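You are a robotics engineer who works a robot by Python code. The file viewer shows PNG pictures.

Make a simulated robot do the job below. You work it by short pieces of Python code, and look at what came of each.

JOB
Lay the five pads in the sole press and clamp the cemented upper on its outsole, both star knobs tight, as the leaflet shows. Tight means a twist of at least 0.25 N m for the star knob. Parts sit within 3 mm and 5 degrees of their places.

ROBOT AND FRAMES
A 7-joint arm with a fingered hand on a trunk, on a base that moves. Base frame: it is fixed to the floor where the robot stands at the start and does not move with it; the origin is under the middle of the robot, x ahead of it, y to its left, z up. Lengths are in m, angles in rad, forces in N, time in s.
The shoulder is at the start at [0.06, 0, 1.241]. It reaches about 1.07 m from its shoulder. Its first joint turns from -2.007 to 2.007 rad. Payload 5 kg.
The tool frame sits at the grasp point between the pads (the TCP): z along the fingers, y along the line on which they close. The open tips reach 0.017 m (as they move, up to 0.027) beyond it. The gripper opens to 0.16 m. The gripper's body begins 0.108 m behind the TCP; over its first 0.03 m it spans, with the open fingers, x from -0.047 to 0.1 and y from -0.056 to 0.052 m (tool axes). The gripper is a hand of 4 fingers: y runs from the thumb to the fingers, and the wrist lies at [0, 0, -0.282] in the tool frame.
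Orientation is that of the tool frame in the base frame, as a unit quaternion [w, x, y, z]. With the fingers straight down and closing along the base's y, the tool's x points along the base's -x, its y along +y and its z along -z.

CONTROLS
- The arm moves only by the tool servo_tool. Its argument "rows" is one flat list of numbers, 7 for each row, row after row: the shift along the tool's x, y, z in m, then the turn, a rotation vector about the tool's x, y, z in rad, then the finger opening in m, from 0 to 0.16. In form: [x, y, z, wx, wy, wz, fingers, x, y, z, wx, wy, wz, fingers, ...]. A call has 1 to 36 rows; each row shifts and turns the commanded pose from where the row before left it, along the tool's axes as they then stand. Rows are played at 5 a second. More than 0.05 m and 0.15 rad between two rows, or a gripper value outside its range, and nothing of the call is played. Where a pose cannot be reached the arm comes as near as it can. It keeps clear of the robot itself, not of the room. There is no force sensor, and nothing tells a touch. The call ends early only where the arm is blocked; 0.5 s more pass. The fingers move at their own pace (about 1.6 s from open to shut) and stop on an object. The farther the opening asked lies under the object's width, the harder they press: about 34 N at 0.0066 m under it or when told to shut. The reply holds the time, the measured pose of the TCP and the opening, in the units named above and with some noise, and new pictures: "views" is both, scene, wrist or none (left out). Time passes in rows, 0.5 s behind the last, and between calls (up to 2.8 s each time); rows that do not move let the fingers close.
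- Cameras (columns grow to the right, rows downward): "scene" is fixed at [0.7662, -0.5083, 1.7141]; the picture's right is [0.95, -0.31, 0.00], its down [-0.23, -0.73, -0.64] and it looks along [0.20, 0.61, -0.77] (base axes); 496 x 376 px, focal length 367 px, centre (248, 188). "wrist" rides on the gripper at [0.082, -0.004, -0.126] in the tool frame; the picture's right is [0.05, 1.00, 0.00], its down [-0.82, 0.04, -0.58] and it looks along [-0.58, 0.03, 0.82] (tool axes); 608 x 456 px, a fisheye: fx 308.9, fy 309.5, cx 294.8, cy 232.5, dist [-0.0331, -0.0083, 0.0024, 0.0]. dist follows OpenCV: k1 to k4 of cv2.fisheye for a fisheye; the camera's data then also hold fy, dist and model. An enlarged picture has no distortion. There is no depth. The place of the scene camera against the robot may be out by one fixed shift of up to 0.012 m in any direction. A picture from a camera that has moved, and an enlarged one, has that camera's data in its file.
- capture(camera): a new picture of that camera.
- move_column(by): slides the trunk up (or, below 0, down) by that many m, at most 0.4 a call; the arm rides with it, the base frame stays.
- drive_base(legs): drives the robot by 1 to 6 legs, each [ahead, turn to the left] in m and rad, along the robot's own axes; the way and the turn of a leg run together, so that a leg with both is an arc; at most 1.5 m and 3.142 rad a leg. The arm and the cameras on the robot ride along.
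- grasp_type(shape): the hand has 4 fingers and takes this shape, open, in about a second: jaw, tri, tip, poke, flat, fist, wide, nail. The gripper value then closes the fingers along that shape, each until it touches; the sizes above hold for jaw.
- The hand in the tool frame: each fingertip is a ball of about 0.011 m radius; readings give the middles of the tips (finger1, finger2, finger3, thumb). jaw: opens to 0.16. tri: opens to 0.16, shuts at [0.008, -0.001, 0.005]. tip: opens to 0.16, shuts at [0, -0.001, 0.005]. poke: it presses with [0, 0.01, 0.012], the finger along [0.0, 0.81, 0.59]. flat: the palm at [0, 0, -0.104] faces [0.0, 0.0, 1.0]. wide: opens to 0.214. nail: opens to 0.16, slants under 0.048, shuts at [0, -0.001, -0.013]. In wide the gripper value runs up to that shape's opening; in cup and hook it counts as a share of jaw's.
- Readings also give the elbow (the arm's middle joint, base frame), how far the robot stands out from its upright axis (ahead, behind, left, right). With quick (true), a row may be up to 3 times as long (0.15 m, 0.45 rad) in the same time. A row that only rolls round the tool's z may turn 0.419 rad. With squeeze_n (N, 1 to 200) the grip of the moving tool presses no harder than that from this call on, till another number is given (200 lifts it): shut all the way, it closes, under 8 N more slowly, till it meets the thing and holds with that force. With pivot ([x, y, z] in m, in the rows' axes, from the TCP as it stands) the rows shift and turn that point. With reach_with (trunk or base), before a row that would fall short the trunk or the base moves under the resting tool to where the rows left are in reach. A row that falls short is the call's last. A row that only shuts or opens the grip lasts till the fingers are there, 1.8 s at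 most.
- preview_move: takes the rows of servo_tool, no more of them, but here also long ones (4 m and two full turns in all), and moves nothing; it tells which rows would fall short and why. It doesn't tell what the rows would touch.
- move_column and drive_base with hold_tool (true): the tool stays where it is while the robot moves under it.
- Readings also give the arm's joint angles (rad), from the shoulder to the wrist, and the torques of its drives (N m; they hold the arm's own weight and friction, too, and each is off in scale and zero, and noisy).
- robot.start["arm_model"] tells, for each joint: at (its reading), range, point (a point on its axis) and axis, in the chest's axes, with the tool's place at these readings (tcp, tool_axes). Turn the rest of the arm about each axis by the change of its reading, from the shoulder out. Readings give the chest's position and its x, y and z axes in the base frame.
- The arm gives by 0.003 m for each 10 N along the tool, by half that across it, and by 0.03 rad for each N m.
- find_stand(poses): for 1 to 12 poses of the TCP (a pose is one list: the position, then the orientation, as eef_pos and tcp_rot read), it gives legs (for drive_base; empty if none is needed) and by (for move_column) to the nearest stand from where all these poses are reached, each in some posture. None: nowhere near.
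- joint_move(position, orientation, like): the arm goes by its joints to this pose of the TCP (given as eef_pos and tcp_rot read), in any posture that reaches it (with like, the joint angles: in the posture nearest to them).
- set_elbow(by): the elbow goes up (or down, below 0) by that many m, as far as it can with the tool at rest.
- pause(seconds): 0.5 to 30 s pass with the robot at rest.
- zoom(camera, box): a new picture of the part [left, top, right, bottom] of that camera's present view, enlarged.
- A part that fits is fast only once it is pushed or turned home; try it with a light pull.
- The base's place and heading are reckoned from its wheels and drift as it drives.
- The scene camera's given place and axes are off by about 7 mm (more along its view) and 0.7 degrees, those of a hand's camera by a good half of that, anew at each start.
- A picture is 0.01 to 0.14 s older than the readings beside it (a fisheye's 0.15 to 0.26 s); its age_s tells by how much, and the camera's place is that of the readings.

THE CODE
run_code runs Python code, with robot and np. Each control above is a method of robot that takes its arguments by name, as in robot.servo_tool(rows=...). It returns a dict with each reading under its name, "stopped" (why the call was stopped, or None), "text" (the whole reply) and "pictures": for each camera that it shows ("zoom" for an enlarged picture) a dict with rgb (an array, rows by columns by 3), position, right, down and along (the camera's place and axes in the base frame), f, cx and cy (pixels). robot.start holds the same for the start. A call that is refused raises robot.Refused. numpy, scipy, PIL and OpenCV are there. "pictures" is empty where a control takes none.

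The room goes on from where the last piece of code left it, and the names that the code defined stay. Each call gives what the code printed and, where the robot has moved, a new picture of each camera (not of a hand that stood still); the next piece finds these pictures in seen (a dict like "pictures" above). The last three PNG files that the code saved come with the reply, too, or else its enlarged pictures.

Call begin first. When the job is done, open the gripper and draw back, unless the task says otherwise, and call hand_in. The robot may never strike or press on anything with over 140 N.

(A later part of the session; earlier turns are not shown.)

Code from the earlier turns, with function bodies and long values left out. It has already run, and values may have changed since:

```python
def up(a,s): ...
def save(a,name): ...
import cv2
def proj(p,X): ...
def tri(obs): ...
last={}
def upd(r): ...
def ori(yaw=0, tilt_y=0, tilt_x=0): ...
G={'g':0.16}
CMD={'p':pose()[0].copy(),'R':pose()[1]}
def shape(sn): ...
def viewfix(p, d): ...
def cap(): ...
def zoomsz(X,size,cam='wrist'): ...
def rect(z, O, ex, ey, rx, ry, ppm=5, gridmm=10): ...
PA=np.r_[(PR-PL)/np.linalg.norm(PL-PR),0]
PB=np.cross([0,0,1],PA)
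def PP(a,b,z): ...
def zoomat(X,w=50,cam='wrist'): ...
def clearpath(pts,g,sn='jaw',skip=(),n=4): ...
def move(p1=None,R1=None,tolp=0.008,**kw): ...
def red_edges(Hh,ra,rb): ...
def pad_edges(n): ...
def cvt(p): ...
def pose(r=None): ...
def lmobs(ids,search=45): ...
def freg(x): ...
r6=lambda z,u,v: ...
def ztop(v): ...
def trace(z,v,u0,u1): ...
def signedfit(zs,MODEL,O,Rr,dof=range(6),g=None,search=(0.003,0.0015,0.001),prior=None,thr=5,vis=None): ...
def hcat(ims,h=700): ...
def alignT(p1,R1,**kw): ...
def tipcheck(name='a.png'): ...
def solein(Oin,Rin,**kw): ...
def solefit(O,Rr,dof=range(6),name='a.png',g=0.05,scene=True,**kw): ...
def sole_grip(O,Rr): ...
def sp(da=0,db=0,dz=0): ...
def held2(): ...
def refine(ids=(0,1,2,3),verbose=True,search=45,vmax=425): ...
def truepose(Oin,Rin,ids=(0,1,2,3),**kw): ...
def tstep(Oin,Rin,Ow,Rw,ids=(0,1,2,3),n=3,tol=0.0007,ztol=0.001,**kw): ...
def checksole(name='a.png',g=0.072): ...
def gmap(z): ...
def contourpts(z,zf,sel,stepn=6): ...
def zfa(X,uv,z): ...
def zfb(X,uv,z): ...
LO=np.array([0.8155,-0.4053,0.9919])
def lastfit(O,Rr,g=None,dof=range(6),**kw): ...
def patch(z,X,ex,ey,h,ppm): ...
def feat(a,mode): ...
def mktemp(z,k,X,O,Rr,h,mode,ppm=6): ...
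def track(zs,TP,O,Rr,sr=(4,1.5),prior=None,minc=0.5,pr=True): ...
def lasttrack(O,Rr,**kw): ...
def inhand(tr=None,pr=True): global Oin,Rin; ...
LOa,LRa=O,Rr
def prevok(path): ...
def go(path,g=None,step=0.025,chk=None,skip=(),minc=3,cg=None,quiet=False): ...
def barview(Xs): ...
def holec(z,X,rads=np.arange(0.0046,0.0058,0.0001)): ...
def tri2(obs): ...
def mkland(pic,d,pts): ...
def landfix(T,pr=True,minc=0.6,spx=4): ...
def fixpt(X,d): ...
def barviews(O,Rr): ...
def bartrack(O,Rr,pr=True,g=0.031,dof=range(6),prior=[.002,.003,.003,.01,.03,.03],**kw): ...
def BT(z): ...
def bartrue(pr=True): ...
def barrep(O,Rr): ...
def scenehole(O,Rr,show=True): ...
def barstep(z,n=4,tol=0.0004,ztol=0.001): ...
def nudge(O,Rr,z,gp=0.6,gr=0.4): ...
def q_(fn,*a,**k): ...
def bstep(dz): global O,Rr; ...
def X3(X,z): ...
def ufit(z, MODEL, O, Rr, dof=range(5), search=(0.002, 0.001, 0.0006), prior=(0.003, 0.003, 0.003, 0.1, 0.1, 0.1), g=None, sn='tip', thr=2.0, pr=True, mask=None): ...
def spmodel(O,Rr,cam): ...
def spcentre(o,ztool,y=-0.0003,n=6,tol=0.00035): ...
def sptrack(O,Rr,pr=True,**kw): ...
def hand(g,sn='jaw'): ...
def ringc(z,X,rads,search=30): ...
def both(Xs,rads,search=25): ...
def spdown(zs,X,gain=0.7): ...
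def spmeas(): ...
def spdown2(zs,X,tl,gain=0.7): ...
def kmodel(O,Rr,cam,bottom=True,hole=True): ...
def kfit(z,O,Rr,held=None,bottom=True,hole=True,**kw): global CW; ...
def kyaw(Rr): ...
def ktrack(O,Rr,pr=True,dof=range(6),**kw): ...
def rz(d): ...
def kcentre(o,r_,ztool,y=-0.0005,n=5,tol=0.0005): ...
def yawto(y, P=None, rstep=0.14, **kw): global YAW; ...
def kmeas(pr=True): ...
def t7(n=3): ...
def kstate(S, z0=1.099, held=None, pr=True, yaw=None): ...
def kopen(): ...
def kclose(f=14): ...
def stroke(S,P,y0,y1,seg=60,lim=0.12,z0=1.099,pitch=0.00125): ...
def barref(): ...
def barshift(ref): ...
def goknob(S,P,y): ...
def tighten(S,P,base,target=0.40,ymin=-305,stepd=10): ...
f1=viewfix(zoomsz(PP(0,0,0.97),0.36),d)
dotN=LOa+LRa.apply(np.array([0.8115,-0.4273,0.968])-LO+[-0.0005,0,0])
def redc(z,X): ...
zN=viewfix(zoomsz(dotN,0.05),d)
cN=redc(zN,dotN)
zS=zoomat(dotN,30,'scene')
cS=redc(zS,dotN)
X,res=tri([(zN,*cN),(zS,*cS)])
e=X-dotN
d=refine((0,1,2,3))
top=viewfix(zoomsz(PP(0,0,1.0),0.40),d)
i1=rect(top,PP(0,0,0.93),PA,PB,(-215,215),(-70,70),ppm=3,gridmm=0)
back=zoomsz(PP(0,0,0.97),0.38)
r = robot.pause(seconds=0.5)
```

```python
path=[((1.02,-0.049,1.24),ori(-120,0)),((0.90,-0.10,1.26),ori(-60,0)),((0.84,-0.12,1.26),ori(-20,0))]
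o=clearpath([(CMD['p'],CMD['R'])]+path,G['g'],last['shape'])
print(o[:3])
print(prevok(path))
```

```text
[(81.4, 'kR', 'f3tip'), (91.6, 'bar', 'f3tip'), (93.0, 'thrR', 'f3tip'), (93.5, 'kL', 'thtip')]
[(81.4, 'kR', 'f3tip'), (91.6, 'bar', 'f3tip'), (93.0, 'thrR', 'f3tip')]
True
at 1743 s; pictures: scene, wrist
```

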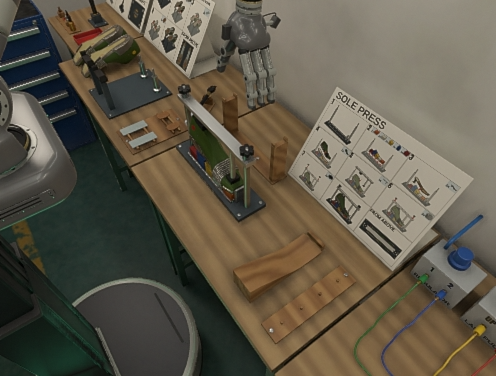

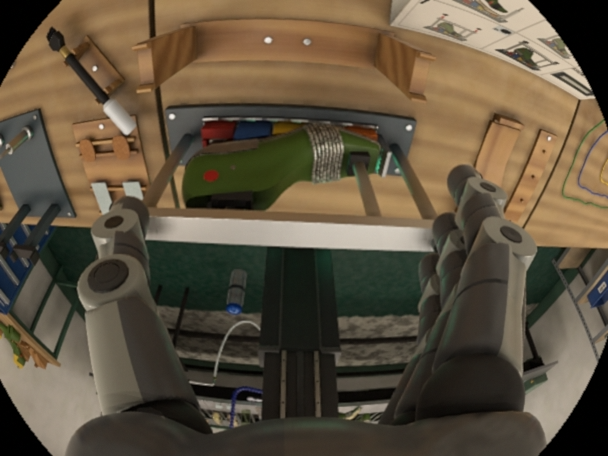

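```python
go(path,quiet=True)
r=robot.pause(seconds=2)
print(r['text'])
z=robot.zoom(camera='scene',box=[150,70,310,230])
from PIL import Image
Image.fromarray(np.asarray(z['pictures']['zoom']['rgb']).astype('uint8')).save('final_scene.png')
z=robot.zoom(camera='scene',box=[280,80,480,275])
Image.fromarray(np.asarray(z['pictures']['zoom']['rgb']).astype('uint8')).save('final_leaflet.png')
```

```text
[(81.4, 'kR', 'f3tip'), (91.6, 'bar', 'f3tip'), (93.0, 'thrR', 'f3tip'), (93.5, 'kL', 'thtip')]
time_s: 1752.2
eef_pos: [0.8379, 0.1453, 1.2598]
tcp_rot: [0.002, 0.019, 1.0, 0.0]
finger_gap: 0.1587
shape: jaw
fingertips: [[0.0301, 0.0904, 0.0063], [-0.0002, 0.0899, 0.0054], [-0.0304, 0.0909, 0.006], [-0.0003, -0.0933, 0.0038]]
joint angles: [-0.501, 0.005, -0.552, 2.257, -0.271, 1.025, -1.555]
joint torques: [-0.29, -12.44, -0.23, -11.56, -0.06, -0.14, -0.18]
elbow: [0.5199, 0.0604, 1.7614]
trunk travel left (down, up): [-0.985, 0.005]
robot x, y, heading: [0.4151, 0.0306, 0.303]
stands out: [0.504, 0.302, 0.345, 0.345]
chest position: [0.4213, 0.0333, 1.3748]
chest axes: [[0.954, 0.2997, 0.0], [-0.2997, 0.954, -0.0001], [0.0, 0.0001, 1.0]]
at 1752 s; pictures: scene, wrist, final_scene.png, final_leaflet.png
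```

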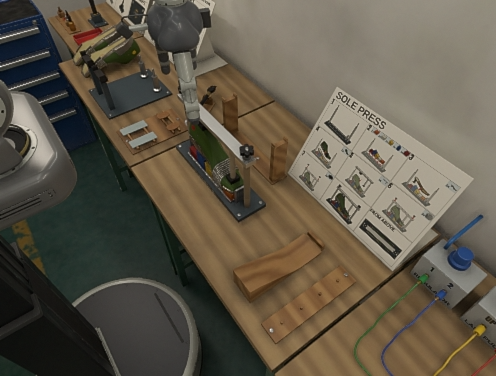

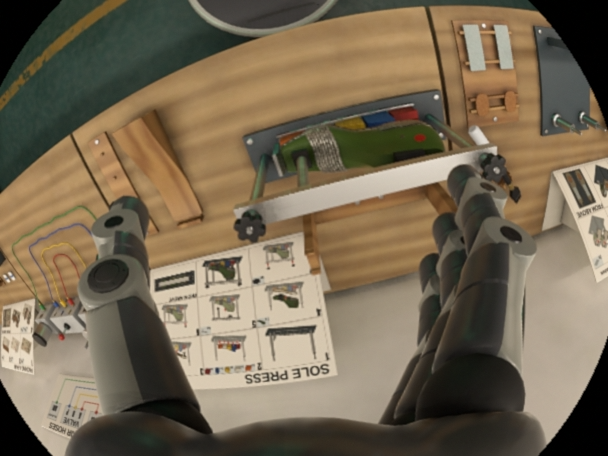

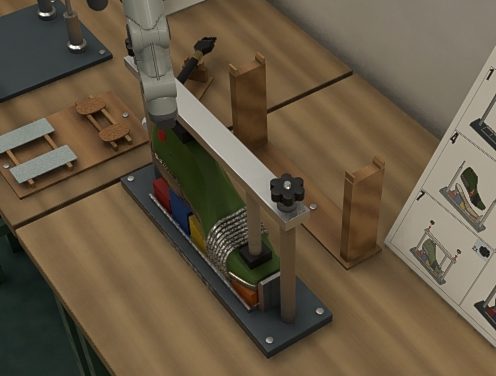

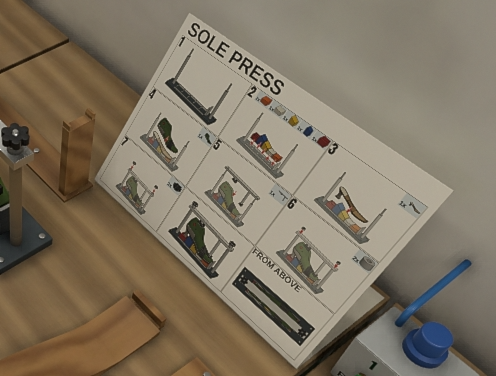

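Request:
hand_in()

```text
Handed in.
```

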